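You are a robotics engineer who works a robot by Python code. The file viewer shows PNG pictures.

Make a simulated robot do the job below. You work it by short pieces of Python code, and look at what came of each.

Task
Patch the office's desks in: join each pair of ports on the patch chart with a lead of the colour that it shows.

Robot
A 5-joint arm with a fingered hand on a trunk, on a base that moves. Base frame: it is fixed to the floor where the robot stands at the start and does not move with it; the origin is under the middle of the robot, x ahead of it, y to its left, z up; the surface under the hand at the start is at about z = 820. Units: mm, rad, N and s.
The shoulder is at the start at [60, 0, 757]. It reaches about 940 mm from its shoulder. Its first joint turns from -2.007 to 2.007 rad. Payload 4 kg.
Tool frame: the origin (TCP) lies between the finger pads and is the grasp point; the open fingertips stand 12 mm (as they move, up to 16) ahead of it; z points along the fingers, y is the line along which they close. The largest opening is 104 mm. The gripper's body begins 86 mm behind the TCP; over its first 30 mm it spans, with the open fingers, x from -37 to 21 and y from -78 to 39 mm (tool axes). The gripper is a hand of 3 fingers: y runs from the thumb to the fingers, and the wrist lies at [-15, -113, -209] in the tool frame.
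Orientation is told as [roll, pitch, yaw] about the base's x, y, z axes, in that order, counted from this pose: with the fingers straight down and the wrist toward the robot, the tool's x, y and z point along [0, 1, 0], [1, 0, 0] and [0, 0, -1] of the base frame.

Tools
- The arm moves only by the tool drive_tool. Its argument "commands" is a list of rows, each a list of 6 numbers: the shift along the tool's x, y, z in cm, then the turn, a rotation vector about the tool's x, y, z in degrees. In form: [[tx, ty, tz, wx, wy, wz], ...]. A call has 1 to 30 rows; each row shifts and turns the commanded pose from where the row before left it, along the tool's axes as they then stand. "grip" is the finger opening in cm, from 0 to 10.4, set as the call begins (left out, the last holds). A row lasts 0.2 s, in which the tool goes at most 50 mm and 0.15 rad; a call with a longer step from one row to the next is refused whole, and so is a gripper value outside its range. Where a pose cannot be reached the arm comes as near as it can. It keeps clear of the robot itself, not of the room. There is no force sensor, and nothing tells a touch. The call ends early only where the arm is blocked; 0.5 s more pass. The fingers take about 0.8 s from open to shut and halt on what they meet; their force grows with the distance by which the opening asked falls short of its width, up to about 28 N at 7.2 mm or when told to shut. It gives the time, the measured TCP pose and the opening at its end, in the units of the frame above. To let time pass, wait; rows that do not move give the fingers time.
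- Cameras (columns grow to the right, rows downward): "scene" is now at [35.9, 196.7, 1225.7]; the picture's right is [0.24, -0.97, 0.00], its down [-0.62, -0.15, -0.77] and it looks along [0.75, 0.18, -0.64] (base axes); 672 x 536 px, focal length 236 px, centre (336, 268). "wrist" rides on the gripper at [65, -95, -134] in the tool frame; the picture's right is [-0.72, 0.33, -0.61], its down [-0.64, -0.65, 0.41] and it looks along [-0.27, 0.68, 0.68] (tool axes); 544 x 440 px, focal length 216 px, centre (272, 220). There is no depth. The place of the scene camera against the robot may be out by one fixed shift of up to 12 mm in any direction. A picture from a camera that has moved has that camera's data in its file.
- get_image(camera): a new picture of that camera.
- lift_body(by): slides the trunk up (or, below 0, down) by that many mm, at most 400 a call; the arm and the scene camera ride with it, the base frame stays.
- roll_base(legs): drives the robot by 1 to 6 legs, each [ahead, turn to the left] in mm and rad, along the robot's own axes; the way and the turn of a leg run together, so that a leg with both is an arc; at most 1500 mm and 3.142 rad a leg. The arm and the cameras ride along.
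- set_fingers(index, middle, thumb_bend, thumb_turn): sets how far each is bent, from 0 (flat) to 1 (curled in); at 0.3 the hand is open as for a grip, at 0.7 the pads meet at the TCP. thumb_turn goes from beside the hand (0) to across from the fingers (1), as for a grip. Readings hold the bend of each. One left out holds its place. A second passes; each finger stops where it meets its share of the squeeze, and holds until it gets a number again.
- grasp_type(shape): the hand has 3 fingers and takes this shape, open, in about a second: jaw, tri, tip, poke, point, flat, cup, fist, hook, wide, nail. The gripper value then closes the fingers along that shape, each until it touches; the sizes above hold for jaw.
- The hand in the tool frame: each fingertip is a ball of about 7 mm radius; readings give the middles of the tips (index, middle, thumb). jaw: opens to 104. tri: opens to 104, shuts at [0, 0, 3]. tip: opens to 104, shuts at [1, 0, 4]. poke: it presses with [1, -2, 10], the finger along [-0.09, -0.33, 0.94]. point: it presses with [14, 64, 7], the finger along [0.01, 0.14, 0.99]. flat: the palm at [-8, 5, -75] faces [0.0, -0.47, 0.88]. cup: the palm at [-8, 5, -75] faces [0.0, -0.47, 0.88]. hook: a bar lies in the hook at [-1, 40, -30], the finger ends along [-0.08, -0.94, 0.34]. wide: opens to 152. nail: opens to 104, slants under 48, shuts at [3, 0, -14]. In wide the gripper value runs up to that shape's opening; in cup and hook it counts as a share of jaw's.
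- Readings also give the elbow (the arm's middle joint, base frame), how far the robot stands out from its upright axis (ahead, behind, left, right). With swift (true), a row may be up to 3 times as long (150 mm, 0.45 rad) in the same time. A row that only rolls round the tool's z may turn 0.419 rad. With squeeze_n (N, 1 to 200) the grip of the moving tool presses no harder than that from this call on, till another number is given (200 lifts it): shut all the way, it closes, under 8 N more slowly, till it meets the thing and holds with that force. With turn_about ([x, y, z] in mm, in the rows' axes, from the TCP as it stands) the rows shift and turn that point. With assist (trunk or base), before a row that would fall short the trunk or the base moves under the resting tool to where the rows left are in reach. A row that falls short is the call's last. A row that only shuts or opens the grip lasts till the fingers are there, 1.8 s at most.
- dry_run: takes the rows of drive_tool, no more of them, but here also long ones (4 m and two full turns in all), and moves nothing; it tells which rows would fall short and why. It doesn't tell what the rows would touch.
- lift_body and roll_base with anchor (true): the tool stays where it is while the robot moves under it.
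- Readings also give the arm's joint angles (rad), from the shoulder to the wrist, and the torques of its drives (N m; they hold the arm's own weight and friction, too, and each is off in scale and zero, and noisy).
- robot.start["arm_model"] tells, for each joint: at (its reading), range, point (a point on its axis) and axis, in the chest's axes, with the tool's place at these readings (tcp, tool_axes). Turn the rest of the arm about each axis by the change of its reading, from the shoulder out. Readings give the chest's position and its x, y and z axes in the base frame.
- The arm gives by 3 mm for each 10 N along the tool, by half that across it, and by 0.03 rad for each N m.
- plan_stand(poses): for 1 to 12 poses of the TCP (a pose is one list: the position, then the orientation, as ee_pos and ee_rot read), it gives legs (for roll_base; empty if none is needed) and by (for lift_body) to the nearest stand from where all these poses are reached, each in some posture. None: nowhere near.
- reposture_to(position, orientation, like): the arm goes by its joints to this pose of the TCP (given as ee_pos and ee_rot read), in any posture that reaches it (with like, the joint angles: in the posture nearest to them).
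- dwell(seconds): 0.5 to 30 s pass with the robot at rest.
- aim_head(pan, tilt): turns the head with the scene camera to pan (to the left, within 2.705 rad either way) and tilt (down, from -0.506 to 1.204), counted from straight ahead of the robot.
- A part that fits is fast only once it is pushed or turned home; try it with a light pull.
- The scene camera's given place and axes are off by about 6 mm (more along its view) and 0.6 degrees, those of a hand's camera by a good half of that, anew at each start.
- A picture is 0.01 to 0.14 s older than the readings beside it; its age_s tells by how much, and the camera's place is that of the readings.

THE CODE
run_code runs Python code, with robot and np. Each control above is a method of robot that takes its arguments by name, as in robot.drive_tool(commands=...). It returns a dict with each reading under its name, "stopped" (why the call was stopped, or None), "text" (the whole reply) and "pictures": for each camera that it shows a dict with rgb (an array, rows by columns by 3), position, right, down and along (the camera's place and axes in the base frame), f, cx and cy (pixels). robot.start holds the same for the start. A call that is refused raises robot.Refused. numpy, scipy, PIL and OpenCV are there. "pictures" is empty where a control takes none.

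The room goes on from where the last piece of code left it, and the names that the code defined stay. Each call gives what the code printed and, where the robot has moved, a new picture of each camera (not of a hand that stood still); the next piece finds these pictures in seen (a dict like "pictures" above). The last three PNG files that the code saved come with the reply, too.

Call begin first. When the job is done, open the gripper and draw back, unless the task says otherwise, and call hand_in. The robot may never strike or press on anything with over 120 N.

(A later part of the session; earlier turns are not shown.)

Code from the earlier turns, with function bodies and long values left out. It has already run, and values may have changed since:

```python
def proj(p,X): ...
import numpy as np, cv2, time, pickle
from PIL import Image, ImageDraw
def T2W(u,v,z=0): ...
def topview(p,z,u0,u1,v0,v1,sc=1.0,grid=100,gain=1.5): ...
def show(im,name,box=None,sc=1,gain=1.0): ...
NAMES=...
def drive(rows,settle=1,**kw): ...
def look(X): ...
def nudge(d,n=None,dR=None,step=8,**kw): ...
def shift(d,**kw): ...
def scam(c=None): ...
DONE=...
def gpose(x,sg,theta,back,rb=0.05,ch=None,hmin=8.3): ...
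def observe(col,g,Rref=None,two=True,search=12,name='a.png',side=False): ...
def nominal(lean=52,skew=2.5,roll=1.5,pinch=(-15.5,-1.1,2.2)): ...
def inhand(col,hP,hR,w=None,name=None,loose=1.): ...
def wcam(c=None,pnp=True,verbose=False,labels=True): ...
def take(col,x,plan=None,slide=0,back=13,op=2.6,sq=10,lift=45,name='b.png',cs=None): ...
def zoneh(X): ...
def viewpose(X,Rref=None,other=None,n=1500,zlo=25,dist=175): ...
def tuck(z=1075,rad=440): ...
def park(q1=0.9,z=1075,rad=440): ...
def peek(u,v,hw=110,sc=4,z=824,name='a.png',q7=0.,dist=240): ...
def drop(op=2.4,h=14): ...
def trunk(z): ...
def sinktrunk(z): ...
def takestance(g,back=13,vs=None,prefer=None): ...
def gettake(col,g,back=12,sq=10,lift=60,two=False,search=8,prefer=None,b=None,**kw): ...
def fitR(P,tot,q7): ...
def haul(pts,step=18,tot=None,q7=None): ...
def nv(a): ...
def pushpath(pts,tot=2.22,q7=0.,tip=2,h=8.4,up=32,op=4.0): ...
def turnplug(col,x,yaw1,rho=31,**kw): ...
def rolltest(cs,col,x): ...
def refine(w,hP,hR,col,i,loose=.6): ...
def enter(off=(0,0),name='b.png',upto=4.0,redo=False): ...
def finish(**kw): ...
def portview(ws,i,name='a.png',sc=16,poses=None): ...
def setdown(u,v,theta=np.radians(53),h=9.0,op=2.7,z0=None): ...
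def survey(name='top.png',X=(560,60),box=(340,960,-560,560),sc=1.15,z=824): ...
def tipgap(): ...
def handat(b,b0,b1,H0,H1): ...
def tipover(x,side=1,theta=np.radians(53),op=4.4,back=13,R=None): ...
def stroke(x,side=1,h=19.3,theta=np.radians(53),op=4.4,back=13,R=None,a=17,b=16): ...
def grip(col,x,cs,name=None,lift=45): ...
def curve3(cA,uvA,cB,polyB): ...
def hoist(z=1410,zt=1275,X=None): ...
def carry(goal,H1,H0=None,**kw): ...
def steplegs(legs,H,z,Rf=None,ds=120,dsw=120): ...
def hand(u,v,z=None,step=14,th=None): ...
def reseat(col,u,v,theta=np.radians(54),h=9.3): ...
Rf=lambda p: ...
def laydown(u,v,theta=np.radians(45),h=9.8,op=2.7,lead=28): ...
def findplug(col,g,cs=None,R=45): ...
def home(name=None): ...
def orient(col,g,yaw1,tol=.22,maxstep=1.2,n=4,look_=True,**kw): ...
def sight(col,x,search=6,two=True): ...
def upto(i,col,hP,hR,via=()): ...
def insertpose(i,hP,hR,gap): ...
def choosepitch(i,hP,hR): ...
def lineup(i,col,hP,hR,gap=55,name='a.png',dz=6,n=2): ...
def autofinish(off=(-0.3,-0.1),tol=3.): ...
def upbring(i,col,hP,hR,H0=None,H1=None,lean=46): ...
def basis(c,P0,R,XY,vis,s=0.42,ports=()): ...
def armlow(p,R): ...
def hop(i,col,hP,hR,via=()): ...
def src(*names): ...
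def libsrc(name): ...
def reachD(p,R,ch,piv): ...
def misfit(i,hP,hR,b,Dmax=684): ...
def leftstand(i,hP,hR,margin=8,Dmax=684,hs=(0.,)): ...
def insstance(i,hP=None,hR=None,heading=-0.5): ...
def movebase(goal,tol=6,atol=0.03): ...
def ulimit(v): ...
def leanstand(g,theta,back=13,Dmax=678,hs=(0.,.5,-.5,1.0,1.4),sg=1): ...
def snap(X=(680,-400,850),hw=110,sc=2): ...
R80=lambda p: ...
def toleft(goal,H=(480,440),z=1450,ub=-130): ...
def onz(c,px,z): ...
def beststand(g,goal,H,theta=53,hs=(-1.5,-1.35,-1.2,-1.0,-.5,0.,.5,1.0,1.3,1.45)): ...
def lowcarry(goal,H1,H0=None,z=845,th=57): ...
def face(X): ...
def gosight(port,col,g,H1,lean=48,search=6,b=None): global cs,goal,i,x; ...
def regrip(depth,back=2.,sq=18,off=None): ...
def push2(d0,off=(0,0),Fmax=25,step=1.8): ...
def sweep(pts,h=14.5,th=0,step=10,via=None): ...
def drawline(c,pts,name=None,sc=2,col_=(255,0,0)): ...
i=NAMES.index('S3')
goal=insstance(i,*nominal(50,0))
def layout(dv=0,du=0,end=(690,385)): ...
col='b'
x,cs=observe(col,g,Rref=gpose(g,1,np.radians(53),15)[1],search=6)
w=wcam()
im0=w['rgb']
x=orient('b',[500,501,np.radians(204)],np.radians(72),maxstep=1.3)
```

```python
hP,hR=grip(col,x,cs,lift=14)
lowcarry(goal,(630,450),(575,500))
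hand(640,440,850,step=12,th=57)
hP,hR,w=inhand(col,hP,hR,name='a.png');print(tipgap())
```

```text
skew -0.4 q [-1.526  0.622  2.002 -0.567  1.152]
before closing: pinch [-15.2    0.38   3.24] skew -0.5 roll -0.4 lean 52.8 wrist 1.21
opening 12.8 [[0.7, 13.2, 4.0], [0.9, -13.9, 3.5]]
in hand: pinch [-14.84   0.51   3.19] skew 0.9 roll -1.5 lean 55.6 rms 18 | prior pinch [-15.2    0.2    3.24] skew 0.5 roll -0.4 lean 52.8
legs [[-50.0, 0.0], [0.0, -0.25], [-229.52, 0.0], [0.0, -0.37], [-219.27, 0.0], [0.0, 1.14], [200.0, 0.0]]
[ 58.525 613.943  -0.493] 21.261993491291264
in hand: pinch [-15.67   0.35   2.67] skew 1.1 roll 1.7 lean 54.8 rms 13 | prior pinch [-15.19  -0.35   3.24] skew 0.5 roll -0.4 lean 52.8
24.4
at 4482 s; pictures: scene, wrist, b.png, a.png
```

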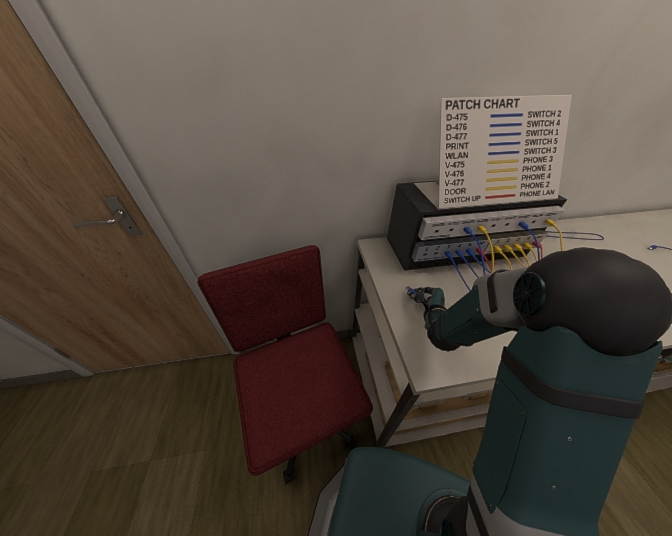

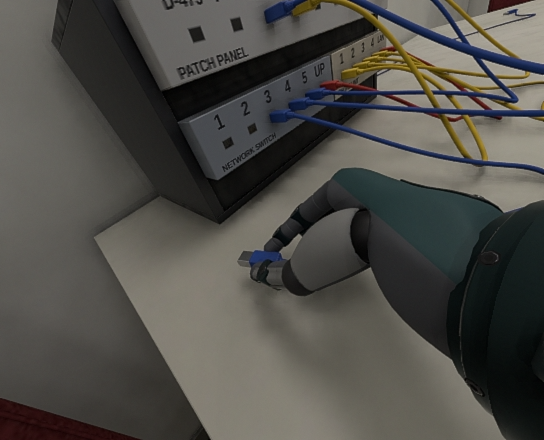

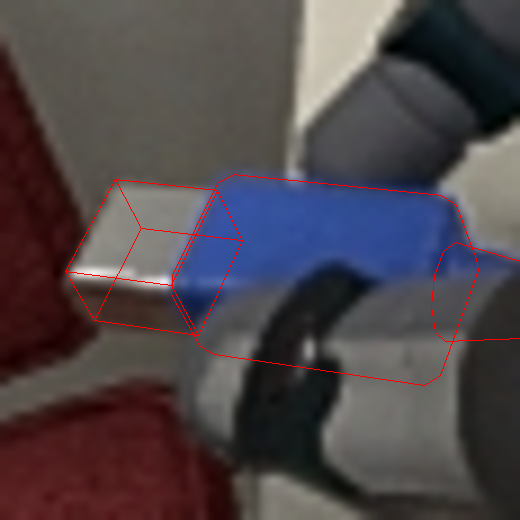

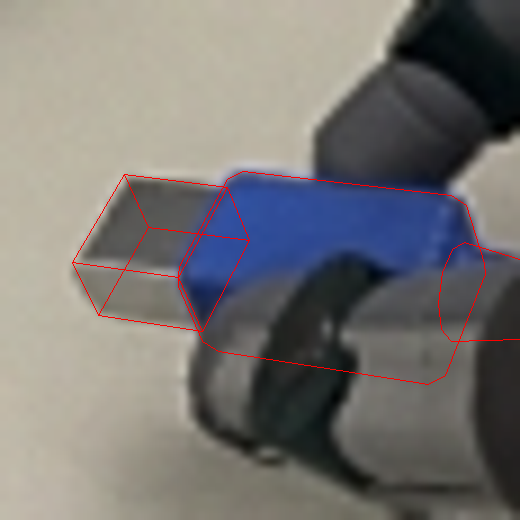

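```python
look(T2W(650,200,900))
hand(640,420,905,step=14,th=70);trunk(1070);ims=[]
for a in[(615,340,1090),(580,220,1135),(585,100,1125)]:
    hand(*a,step=20,th=80);ims.append(wcam(pnp=False)['rgb'])
hand(630,35,1075,step=16,th=72);hand(660,14,1030,step=14,th=60)
hP,hR,w=inhand(col,hP,hR);ims.append(w['rgb']);show(np.hstack(ims),'b.png')
hP,hR=lineup(i,col,hP,hR,gap=45);print(tipgap())
```

```text
in hand: pinch [-15.78   0.43   2.59] skew 1.8 roll 2.2 lean 55.0 rms 19 | prior pinch [-15.19  -0.35   3.24] skew 0.5 roll -0.4 lean 52.8
in hand: pinch [-15.66   0.36   2.63] skew 1.3 roll 2.2 lean 53.9 rms 17 | prior pinch [-15.19  -0.35   3.24] skew 0.5 roll -0.4 lean 52.8
misfit 1.53 roll,pitch(down),yaw [-0.9  2.4 -2.5] (array([0.303, 0.964, 1.008, 0.082, 1.084]), True)
24.4
at 4497 s; pictures: scene, wrist, a.png
```

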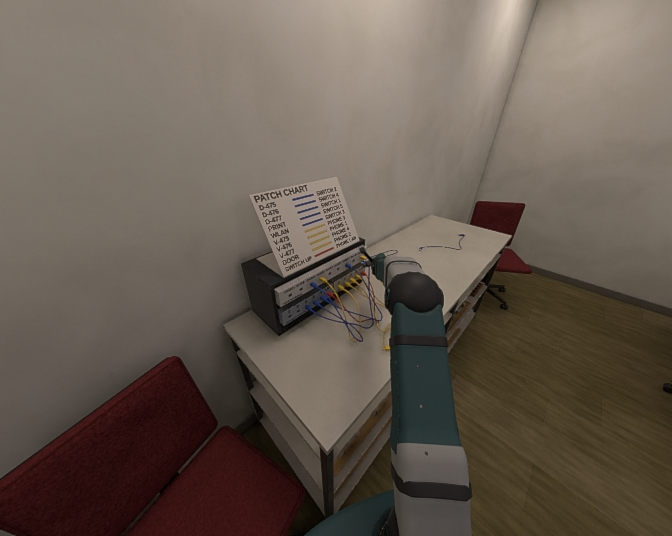

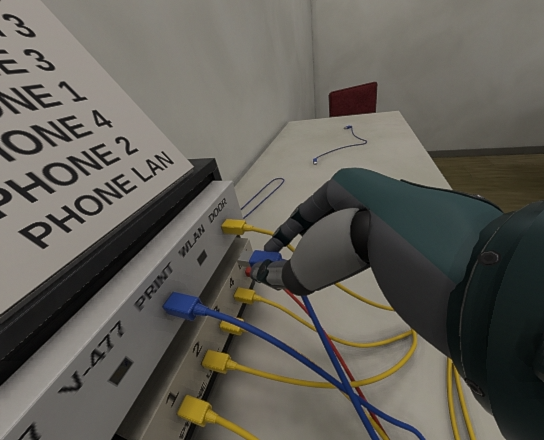

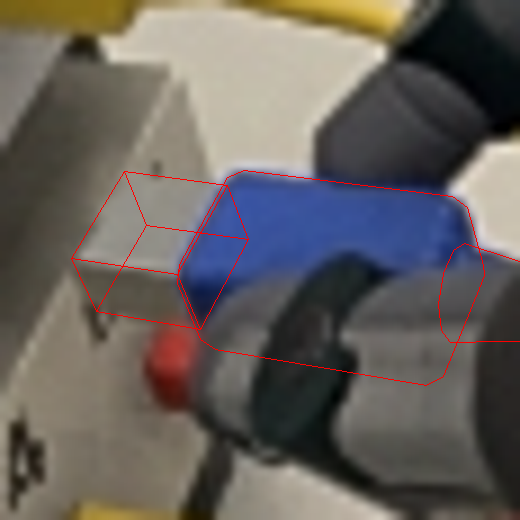

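```python
ok=autofinish(off=(-0.4,0.7));print(ok,DONE)
```

```text
near fit: pinch [-15.72   0.36   2.58] skew 1.2 roll 2.1 lean 53.6 rms 21 tip moved [0.09 0.04 0.21]
start [-2.812 -0.335  0.495] F -0.3 ports 7 opening 10.5
  [-1.433 -0.277  0.334] [ 0.059  0.001 -0.039] depth -1.5 F -0.1
  [ 0.412 -0.378  1.397] [ 0.042  0.146 -0.529] depth 0.4 F -0.1
  [ 1.121 -0.847  1.194] [ 0.33   0.934 -2.531] depth 0.8 F -0.2
  [ 2.582 -0.135  1.232] [ 0.711  0.691 -1.867] depth 1.9 F 3.1
  [ 5.008 -0.093  0.181] [ 1.774 -0.083  1.078] depth 3.3 F 3.5
  [ 7.3 -0.2  0. ] [ 1.8  0.2 -0.1] depth 5.6 F 4.5 sq 10 gap 23.2
  [ 8.1 -0.4  0.3] [ 2.4  0.4 -0.6] depth 5.8 F 7.8 sq 10 gap 23.2
  [ 9.2 -0.2  1.1] [ 3.   0.5 -1.9] depth 6.3 F 10.2 sq 14 gap 23.2
  [10.9  0.1  0.7] [ 3.2  0.2 -1.7] depth 7.9 F 12.7 sq 14 gap 23.2
  [12.3 -0.3  0.5] [ 4.1  0.9 -2.2] depth 8.4 F 13.5 sq 14 gap 23.7
  [14.9 -0.1  0.5] [ 5.   1.1 -3. ] depth 10.1 F 15.3 sq 14 gap 23.7
  [17.1 -0.3  0.5] [ 5.   0.7 -2.4] depth 12.4 F 16.8 sq 14 gap 23.7
  [18.9 -0.6  0.8] [ 6.8  1.1 -3. ] depth 12.3 F 18.6 sq 14 gap 23.7
pulled with 3.5 N [16.134 -0.818 -0.363]
gap to the panel -0.8 -0.7
done
True {'P4': 'y', 'PLAN': 'r', 'S5': 'b', 'SUP': 'r', 'P3': 'y', 'P2': 'y', 'P1': 'y', 'DOOR': 'y', 'PRINT': 'b', 'V476': 'y', 'S4': 'b', 'D476': 'b', 'S3': 'b', 'WLAN': 'b'}
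at 4519 s; pictures: scene, wrist, a.png, b.png
```

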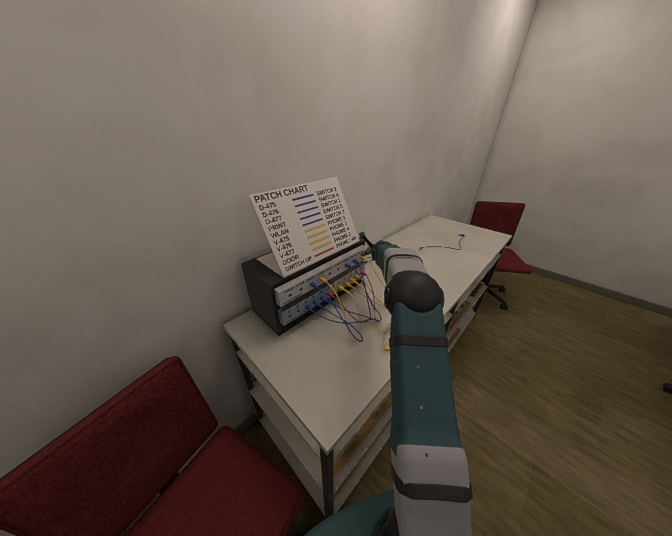

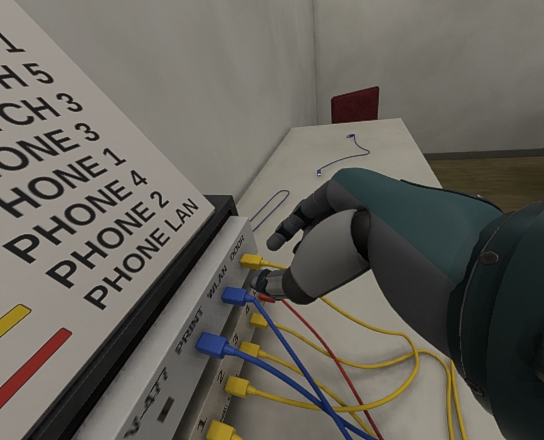

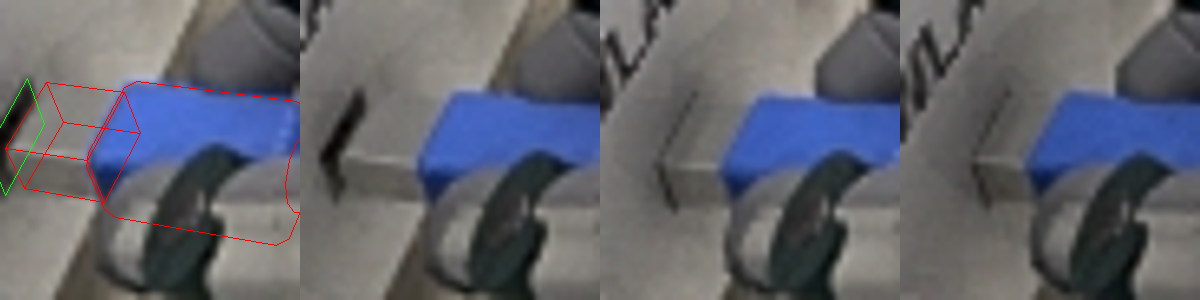

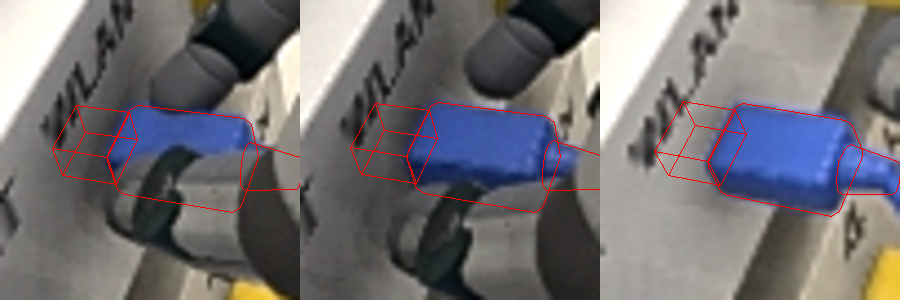

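```python
shift([-30,0,50]);tuck();park(-0.5);look(T2W(600,120,860));c=scam()
p=proj(c,T2W(600,150,880));Image.fromarray(c['rgb']).crop((int(p[0])-130,int(p[1])-100,int(p[0])+130,int(p[1])+100)).resize((1170,900),Image.LANCZOS).save('a.png')
for g in([888,-258,np.radians(80)],[928,-265,np.radians(80)]):
    for th_ in(0,5,10,15,20): print(g[:2],th_,[np.round(b,1).tolist() for b in leanstand(np.array(g),th_,Dmax=688)])
```

```text
goto off by [2.871 3.77  2.5  ] 0.011
goto off by [ 6.009 -2.033 -3.6  ] 0.014
[888, -258] 0 [[60.0, -151.7, 0.0], [60.0, -179.2, 0.5], [60.0, -121.6, -0.5]]
[888, -258] 5 [[60.0, -246.2, 0.0], [60.0, -274.5, 0.5], [60.0, -217.0, -0.5]]
[888, -258] 10 [[60.0, -336.2, 0.0], [60.0, -365.3, 0.5], [60.0, -307.8, -0.5]]
[888, -258] 15 [[60.0, -421.3, 0.0], [60.0, -451.2, 0.5], [60.0, -393.7, -0.5]]
[888, -258] 20 [[60.0, -501.3, 0.0], [60.0, -532.0, 0.5], [60.0, -474.4, -0.5]]
[928, -265] 0 []
[928, -265] 5 []
[928, -265] 10 [[60.0, -345.2, 0.0]]
[928, -265] 15 []
[928, -265] 20 []
at 4529 s; pictures: scene, wrist, a.png
```

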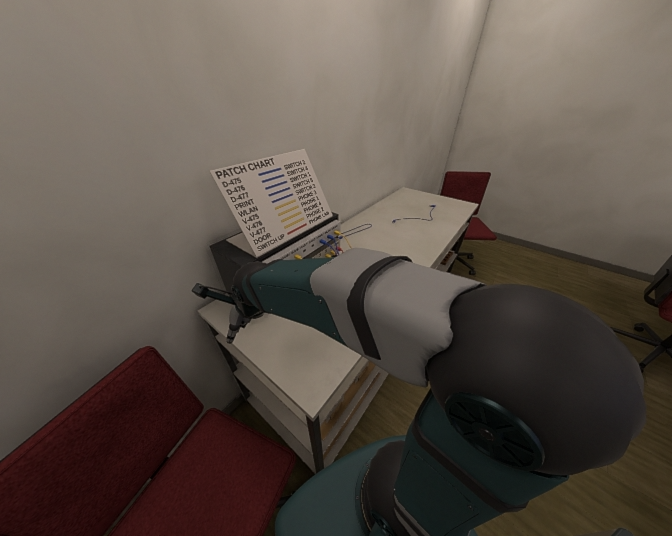

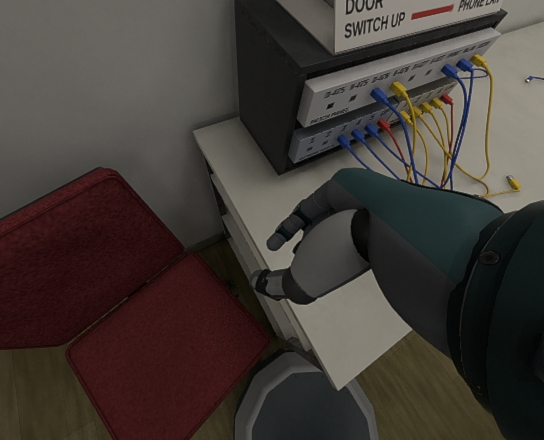

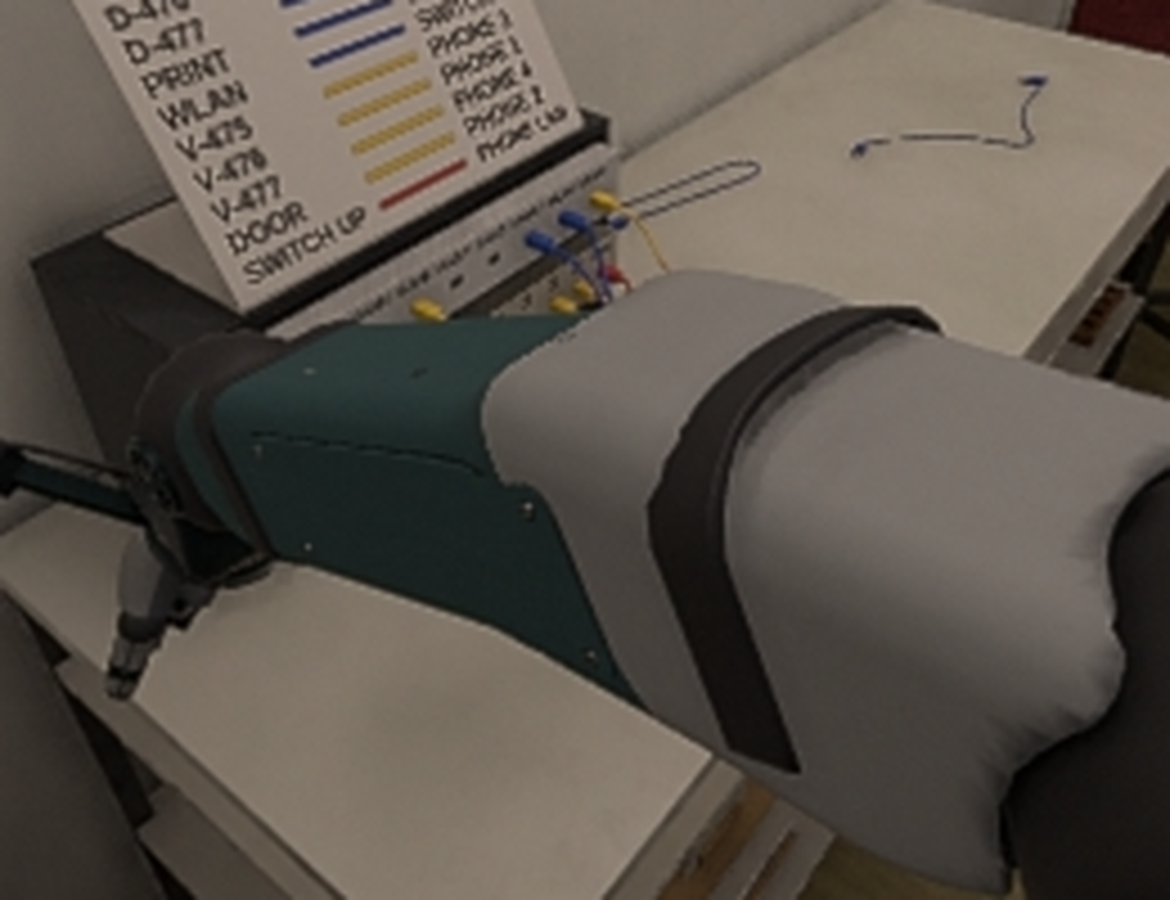

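```python
tuck();trunk(1020);tuck();movebase([55,-470,0.]);face((850,-450))
peek(850,-430,hw=200,sc=2.5,dist=260)
```

```text
at 4553 s; pictures: scene, wrist, a.png
```

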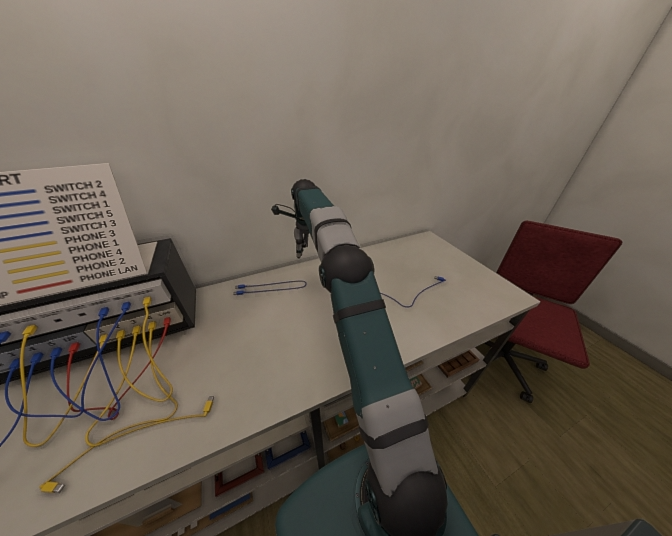

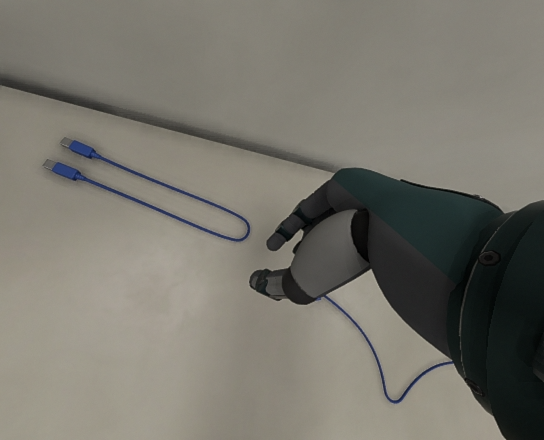

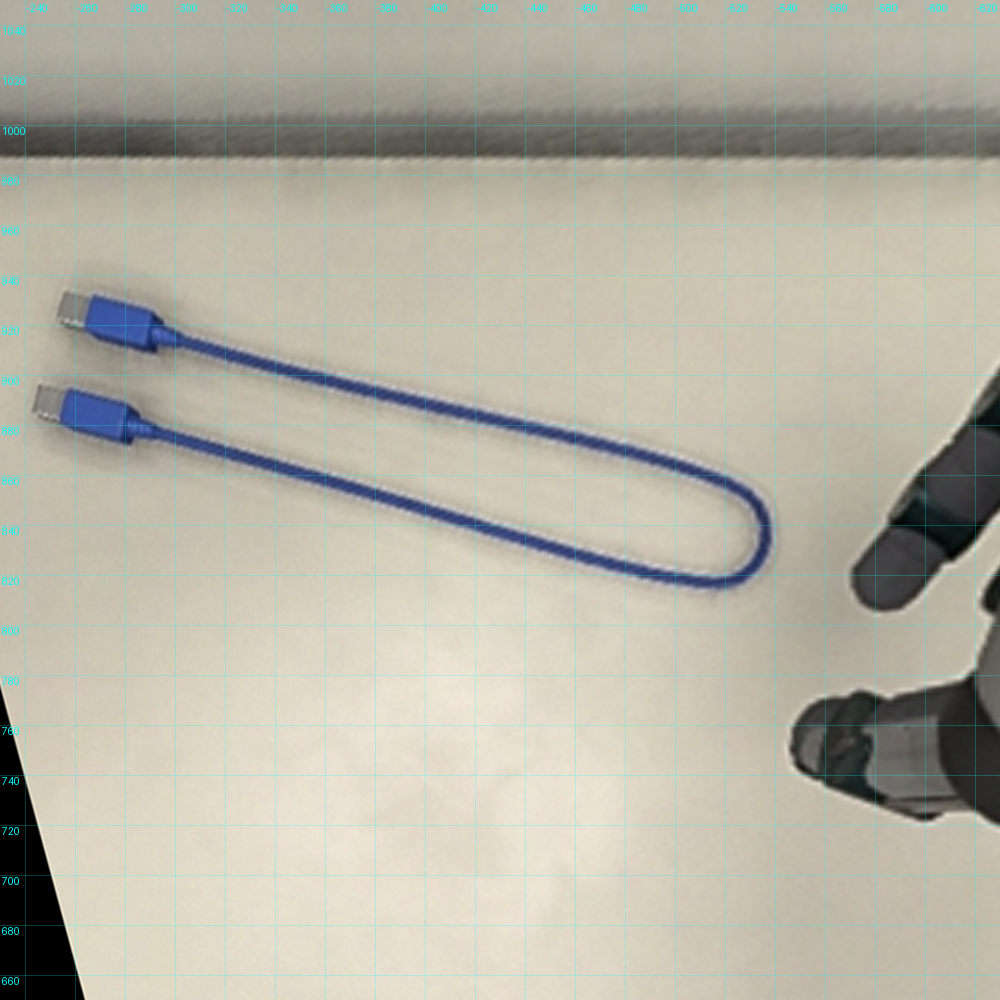

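```python
w,w2=pushpath([(839,-510),(832,-535),(800,-565),(740,-585),(660,-590),(600,-585)],h=7.9)
hand(680,-520,960,th=15,step=20);w3=wcam();topview(w3,824,540,940,-680,-280,2.5,20,1.5).save('a.png')
```

```text
tip at [ 839.058 -510.522  829.084] wrist 0.50
at 4573 s; pictures: scene, wrist, a.png
```

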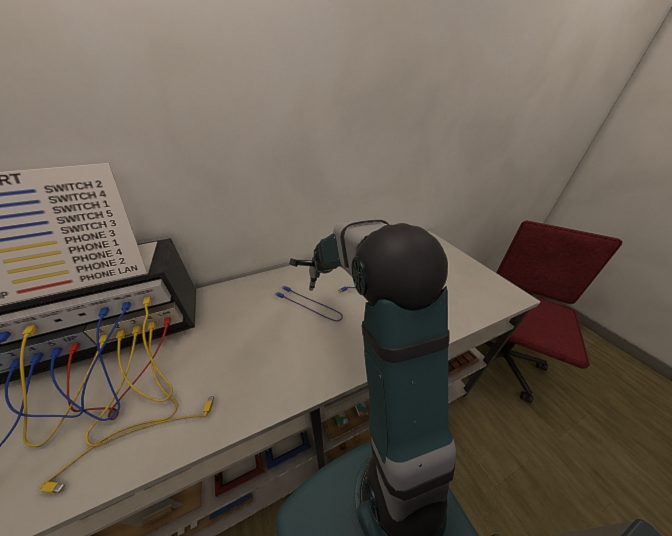

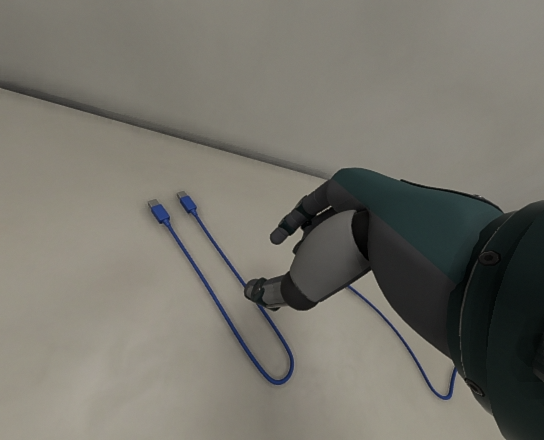

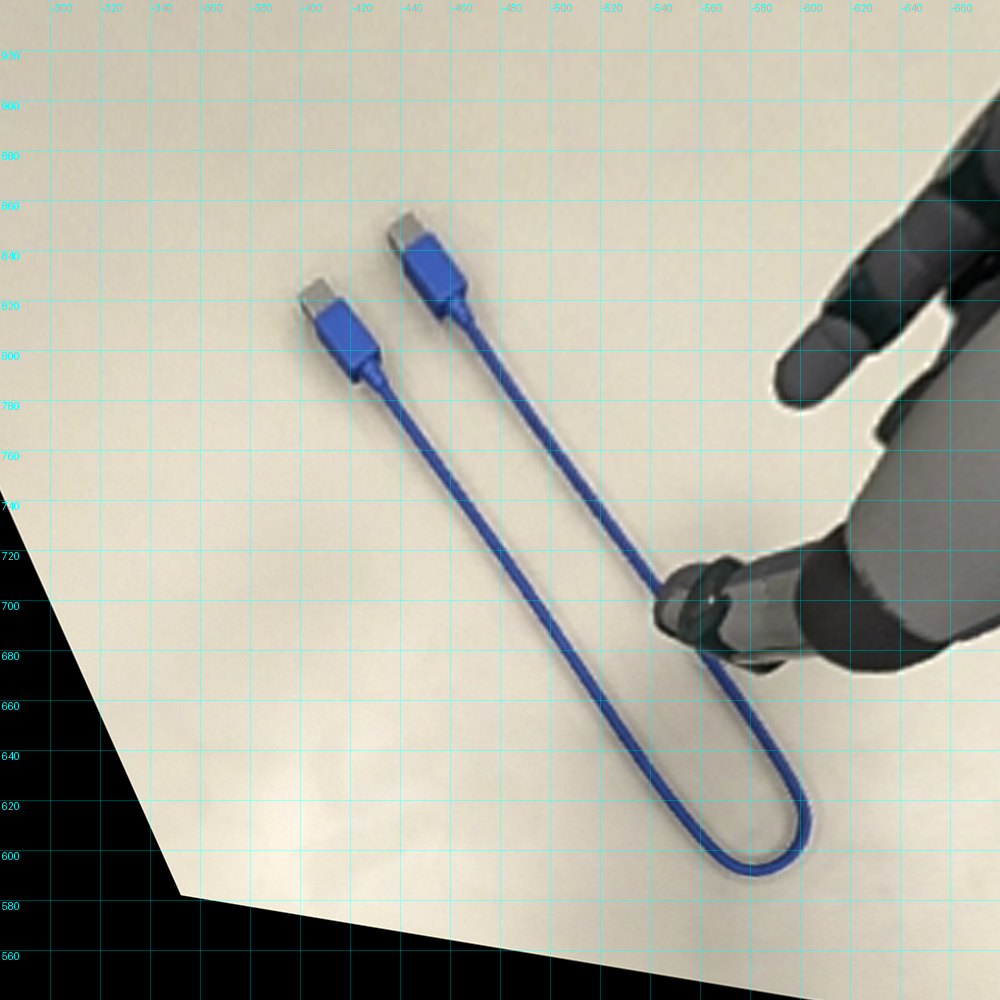

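```python
g=np.array([842,-446,np.radians(35),0,0,0])
for th_ in(25,30,35): print(th_,[np.round(b,1).tolist() for b in leanstand(g,th_)])
b=leanstand(g,30)[0];print(b)
tuck();movebase(b);face(g);th=np.radians(30)
x,cs=observe('b',g,Rref=gpose(g,1,th,14)[1],two=True,search=6)
print(np.degrees(gpose(x,1,th,14,0.)[2]))
```

```text
25 [[50.0, -145.1, 0.0], [55.0, -172.8, 0.5], [55.0, -115.2, -0.5]]
30 [[15.0, -196.4, 0.0], [25.0, -226.2, 0.5], [25.0, -168.6, -0.5], [25.0, -239.9, 1.0]]
35 [[15.0, -252.1, 0.0], [15.0, -278.5, 0.5], [15.0, -221.0, -0.5], [20.0, -295.4, 1.0], [15.0, -295.3, 1.4]]
[  15.    -196.353    0.   ]
plug [ 838.6 -446.5] yaw 36.0 lift -0.1 pitch 0.6 roll -3.2 rms 0.07
-0.5903599153775387
at 4592 s; pictures: scene, wrist, a.png
```

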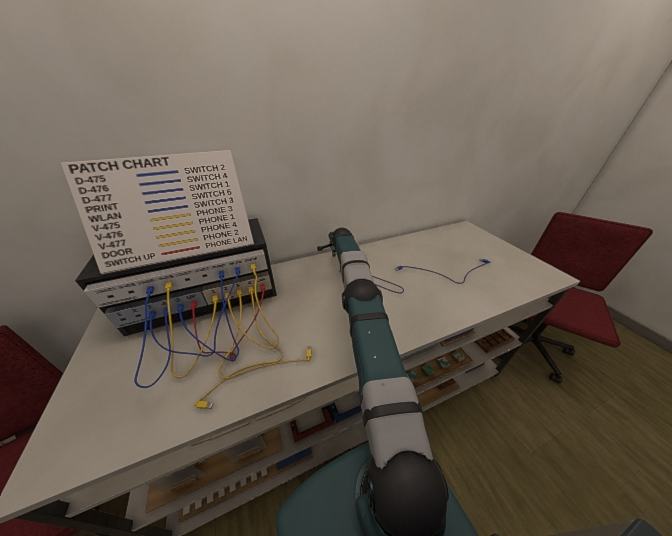

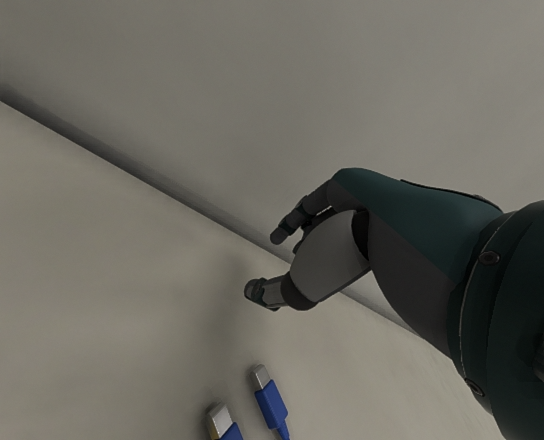

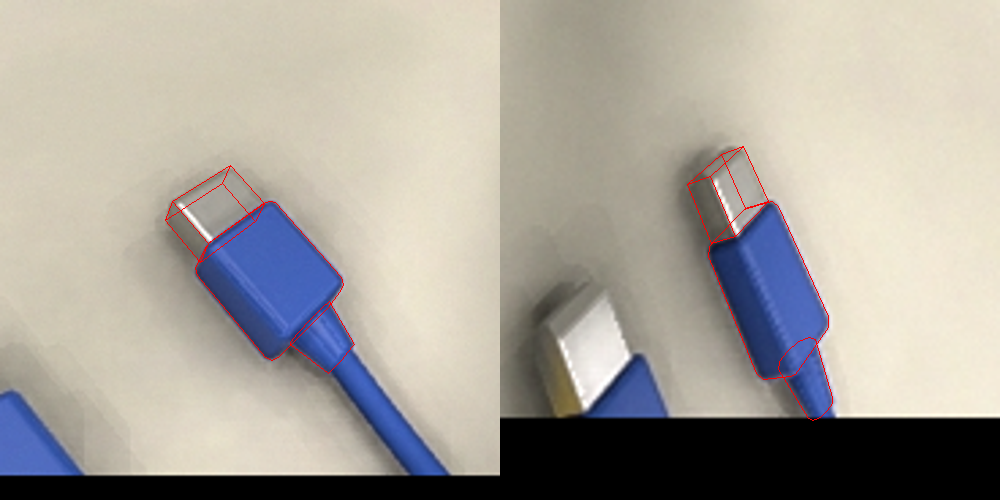

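```python
x[3]=0.;x[5]*=.3;sk=gpose(x,1,th,13,0.)[2]
hP,hR=take('b',x,plan=(0,1,th,sk),back=13,op=2.3,lift=40);print(tipgap())
assert tipgap()>24
hand(770,-470,980,step=14,th=50);hand(700,-480,1120,step=14,th=75);trunk(1320);hand(640,-420,1450,step=14,th=80)
look(T2W(650,-400,1100));show(snap((650,-420,1150),hw=130,sc=3),'a.png');print(tipgap())
```

```text
take sg 1 lean 30 skew -2
off [-0.26   0.626  1.836] wrist 0.53
opening 13.6
opening 14.5
25.4
24.9
at 4614 s; pictures: scene, wrist, b.png, a.png
```

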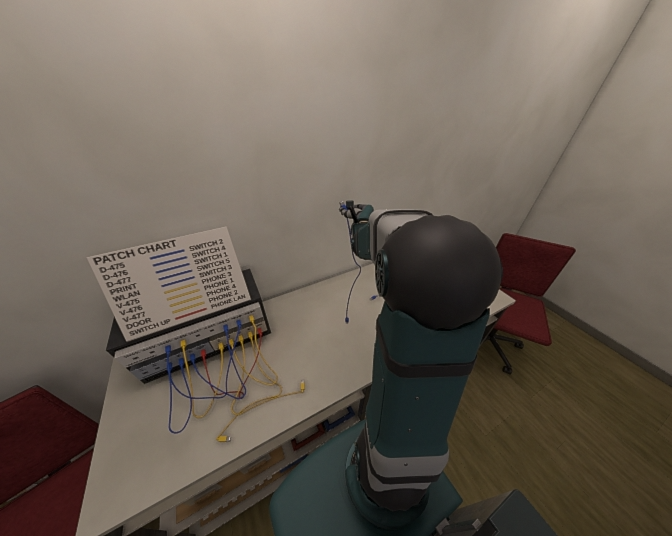

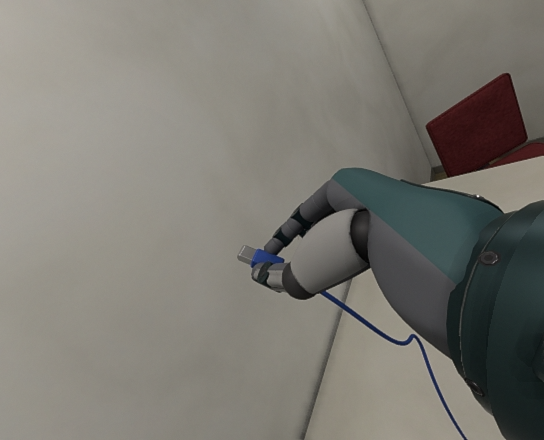

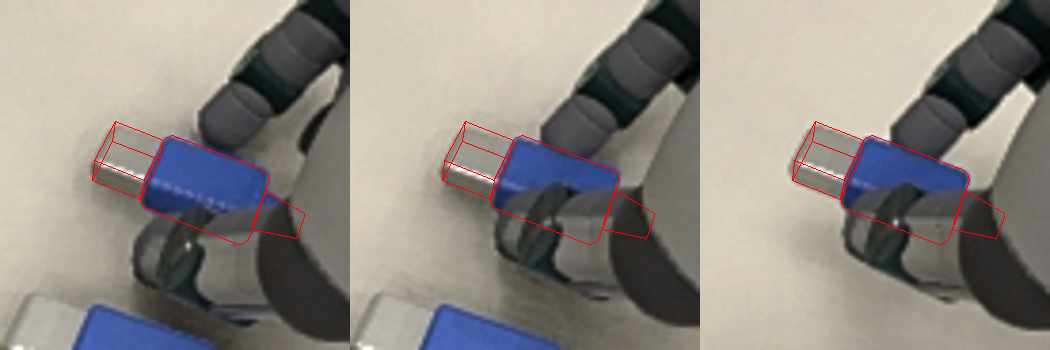

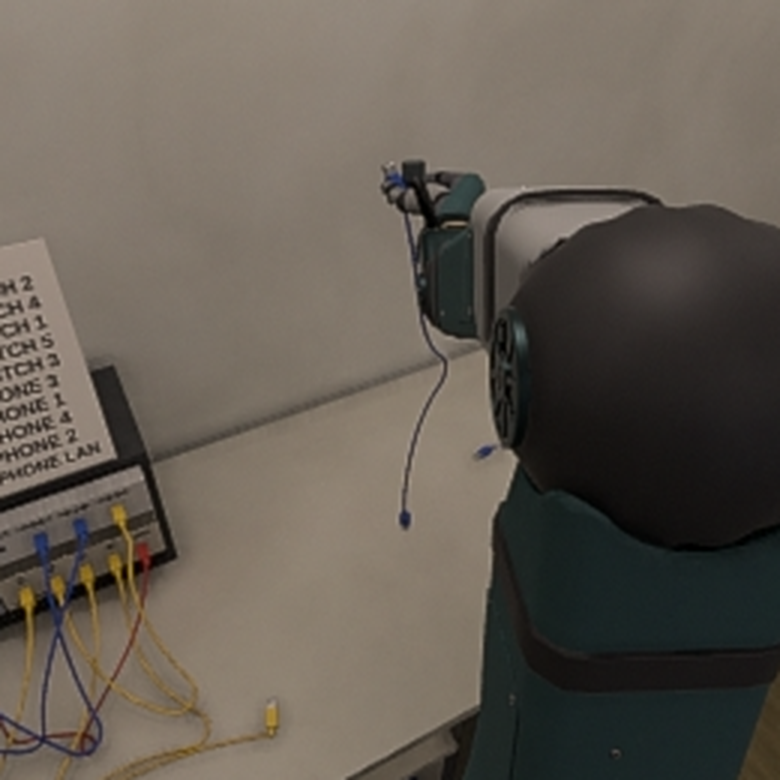

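```python
i=NAMES.index('S2');goal=insstance(i,*nominal(51,0));print(goal,misfit(i,*nominal(49,0),goal))
hand(600,-250,1475,step=14,th=80)
steplegs([(-140,0)],(540,-220),1475,Rf=R80,ds=160)
toleft(goal,H=(490,460),z=1475)
hand(600,455,1420,th=58,step=10);trunk(1290);look(T2W(620,620,820));drive([[0]*6]*5)
w=wcam();print(tipgap())
```

```text
[ 13.606 887.023   0.   ] (np.float64(0.2842472302840654), np.float64(667.1347342879311), array([ 0.48 , -1.932,  1.071]))
[-132.321  402.541    1.592] [ 485.391  473.564 1474.4  ]
[ 13.227 886.336   0.041] 8.082034659901979 8.6
8.6
at 4733 s; pictures: scene, wrist
```

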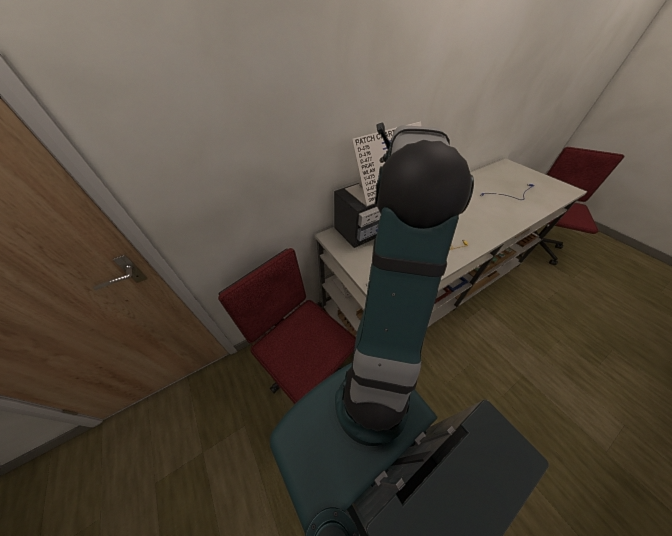

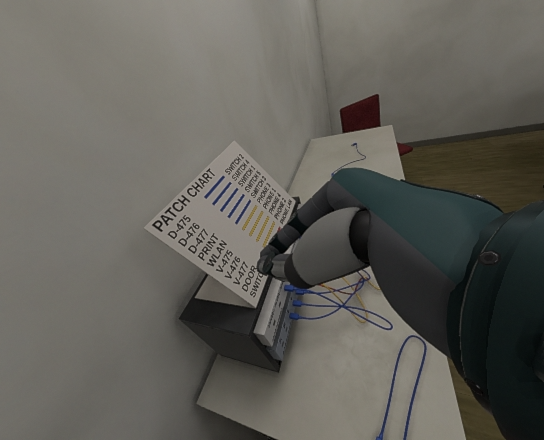

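```python
drive([[0]*6]*2,grip=2.7,squeeze_n=200)
hand(480,480,1290,th=20,step=25);trunk(1000+20);w=wcam()
Image.fromarray(w['rgb']).resize((1088,880),Image.LANCZOS).save('b.png')
peek(480,430,hw=170,sc=3,dist=260)
```

```text
at 4744 s; pictures: scene, wrist, b.png, a.png
```

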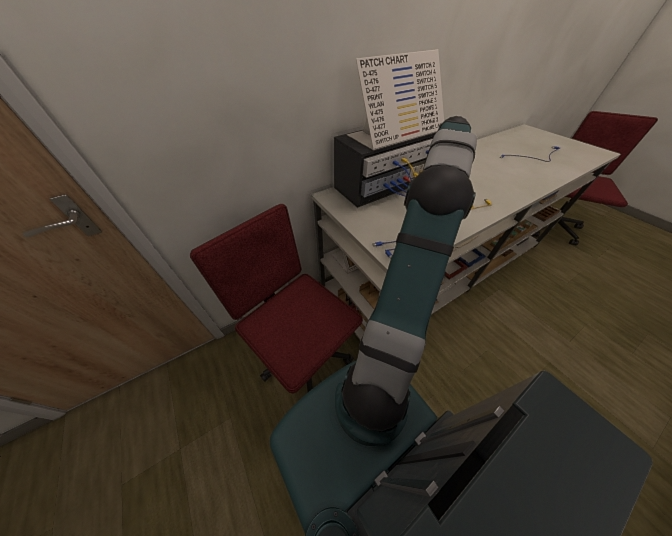

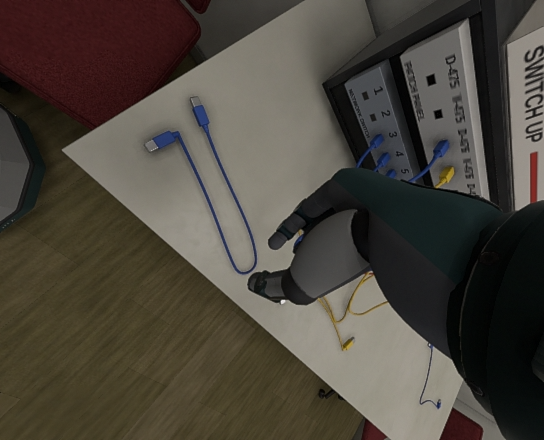

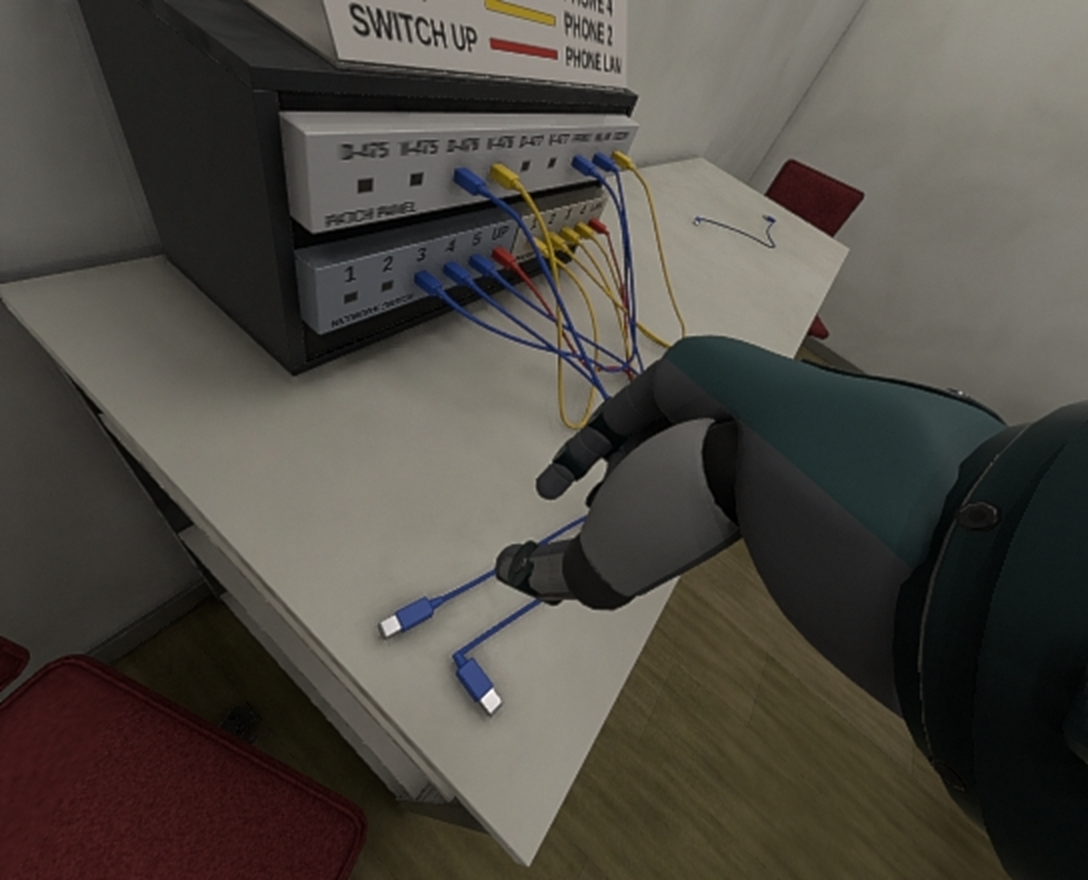

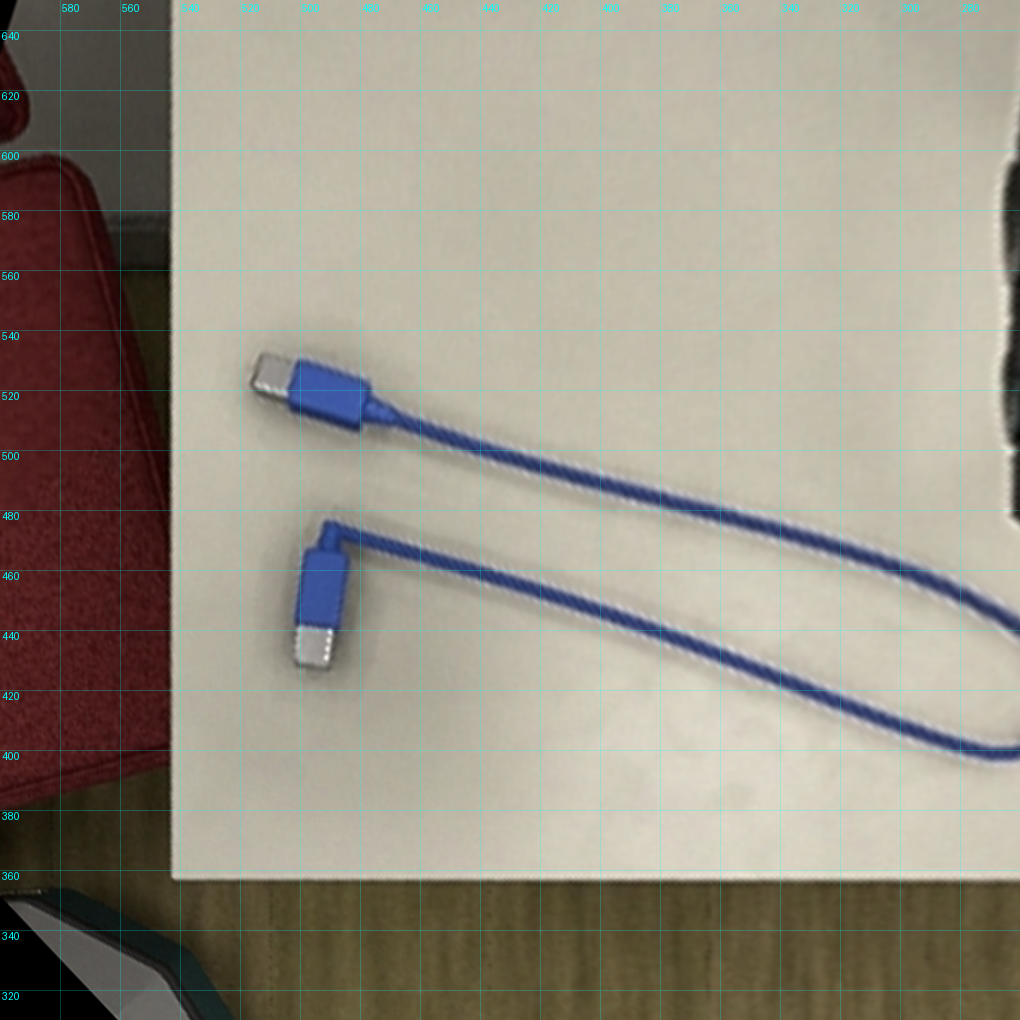

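```python
tuck();trunk(975);tuck()
gosight('S2','b',[523,502,np.radians(73)],(660,400),lean=50)
```

```text
goal [ 13.606 887.023   0.   ]
[-55.  187.8  -1. ] [[-200.0, 0.0], [0.0, -0.47], [-373.48, 0.0], [0.0, 2.11], [266.45, 0.0], [0.0, -0.64]]
goto off by [ 4.559 -2.188  2.   ] 0.005
plug [521.2 502.3] yaw 72.1 lift 0.9 pitch 0.7 roll 2.7 rms 0.07
[(np.float64(0.07), 3), (np.float64(0.09), -58), (np.float64(0.091), 12), (np.float64(0.146), 83)]
[521.2 502.3] yaw 72.1 lift 0.9 pitch 0.7 roll 2.6 skew -0.4
at 4774 s; pictures: scene, wrist, a.png
```

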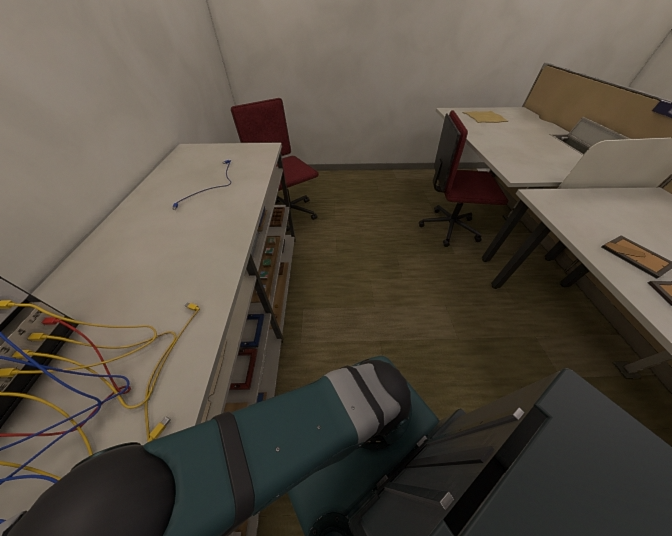

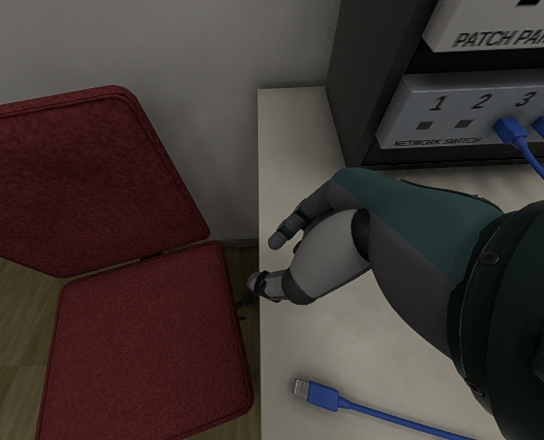

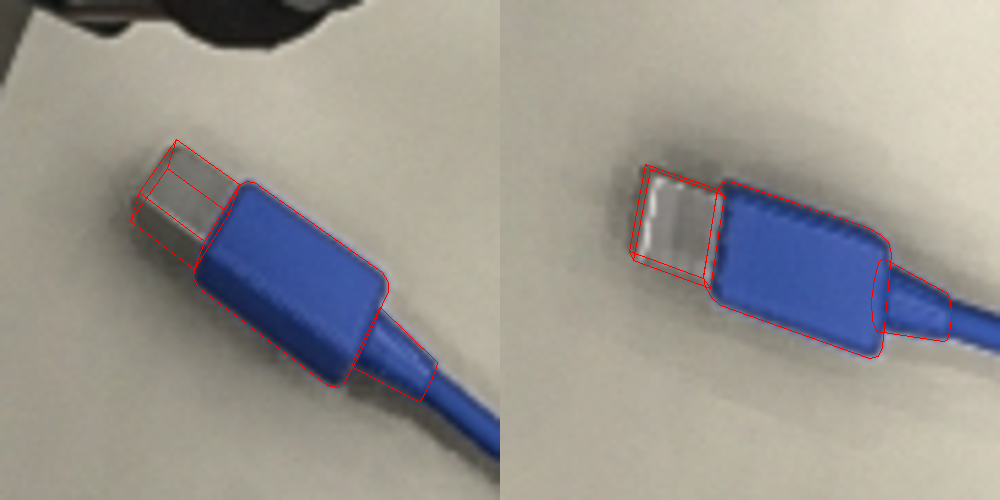

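```python
hP,hR=grip(col,x,cs,lift=14)
lowcarry(goal,(665,375),(580,470))
hand(685,365,860,step=10,th=56);hP,hR,w=inhand(col,hP,hR);print(tipgap())
hand(690,358,918,step=10,th=55)
hP,hR=lineup(i,col,hP,hR,gap=34,dz=2);print(tipgap())
look(T2W(620,700,820))
```

```text
skew -0.4 q [-1.517  0.596  2.013 -0.515  1.193]
before closing: pinch [-15.51  -0.18   2.15] skew -0.4 roll 0.2 lean 53.7 wrist 1.21
opening 13.0 [[1.0, 12.7, 4.6], [0.2, -13.0, 2.0]]
in hand: pinch [-16.34   0.02   2.81] skew -2.0 roll -0.8 lean 54.3 rms 10 | prior pinch [-15.51   0.39   2.15] skew 0.5 roll 0.2 lean 53.7
legs [[-110.0, 0.0], [0.0, -0.29], [-316.63, 0.0], [0.0, 2.25], [371.51, 0.0], [0.0, -0.96]]
[ 11.504 889.185   0.005] 8.757711938410466
in hand: pinch [-17.23  -0.31   2.1 ] skew 0.9 roll -1.5 lean 55.7 rms 19 | prior pinch [-15.5   -0.36   2.15] skew 0.5 roll 0.2 lean 53.7
24.6
in hand: pinch [-18.17   1.04   3.24] skew -0.6 roll 1.2 lean 49.5 rms 13 | prior pinch [-15.53   1.39   2.15] skew 0.5 roll 0.2 lean 53.7
in hand: pinch [-17.99   0.77   2.85] skew 0.2 roll 1.0 lean 50.5 rms 16 | prior pinch [-15.52   0.79   2.15] skew 0.5 roll 0.2 lean 53.7
misfit 0.06 roll,pitch(down),yaw [ 0.2 -1.2  0.5] (array([0.756, 1.045, 0.843, 0.191, 1.119]), True)
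26.7
at 4879 s; pictures: scene, wrist, b.png, a.png
```

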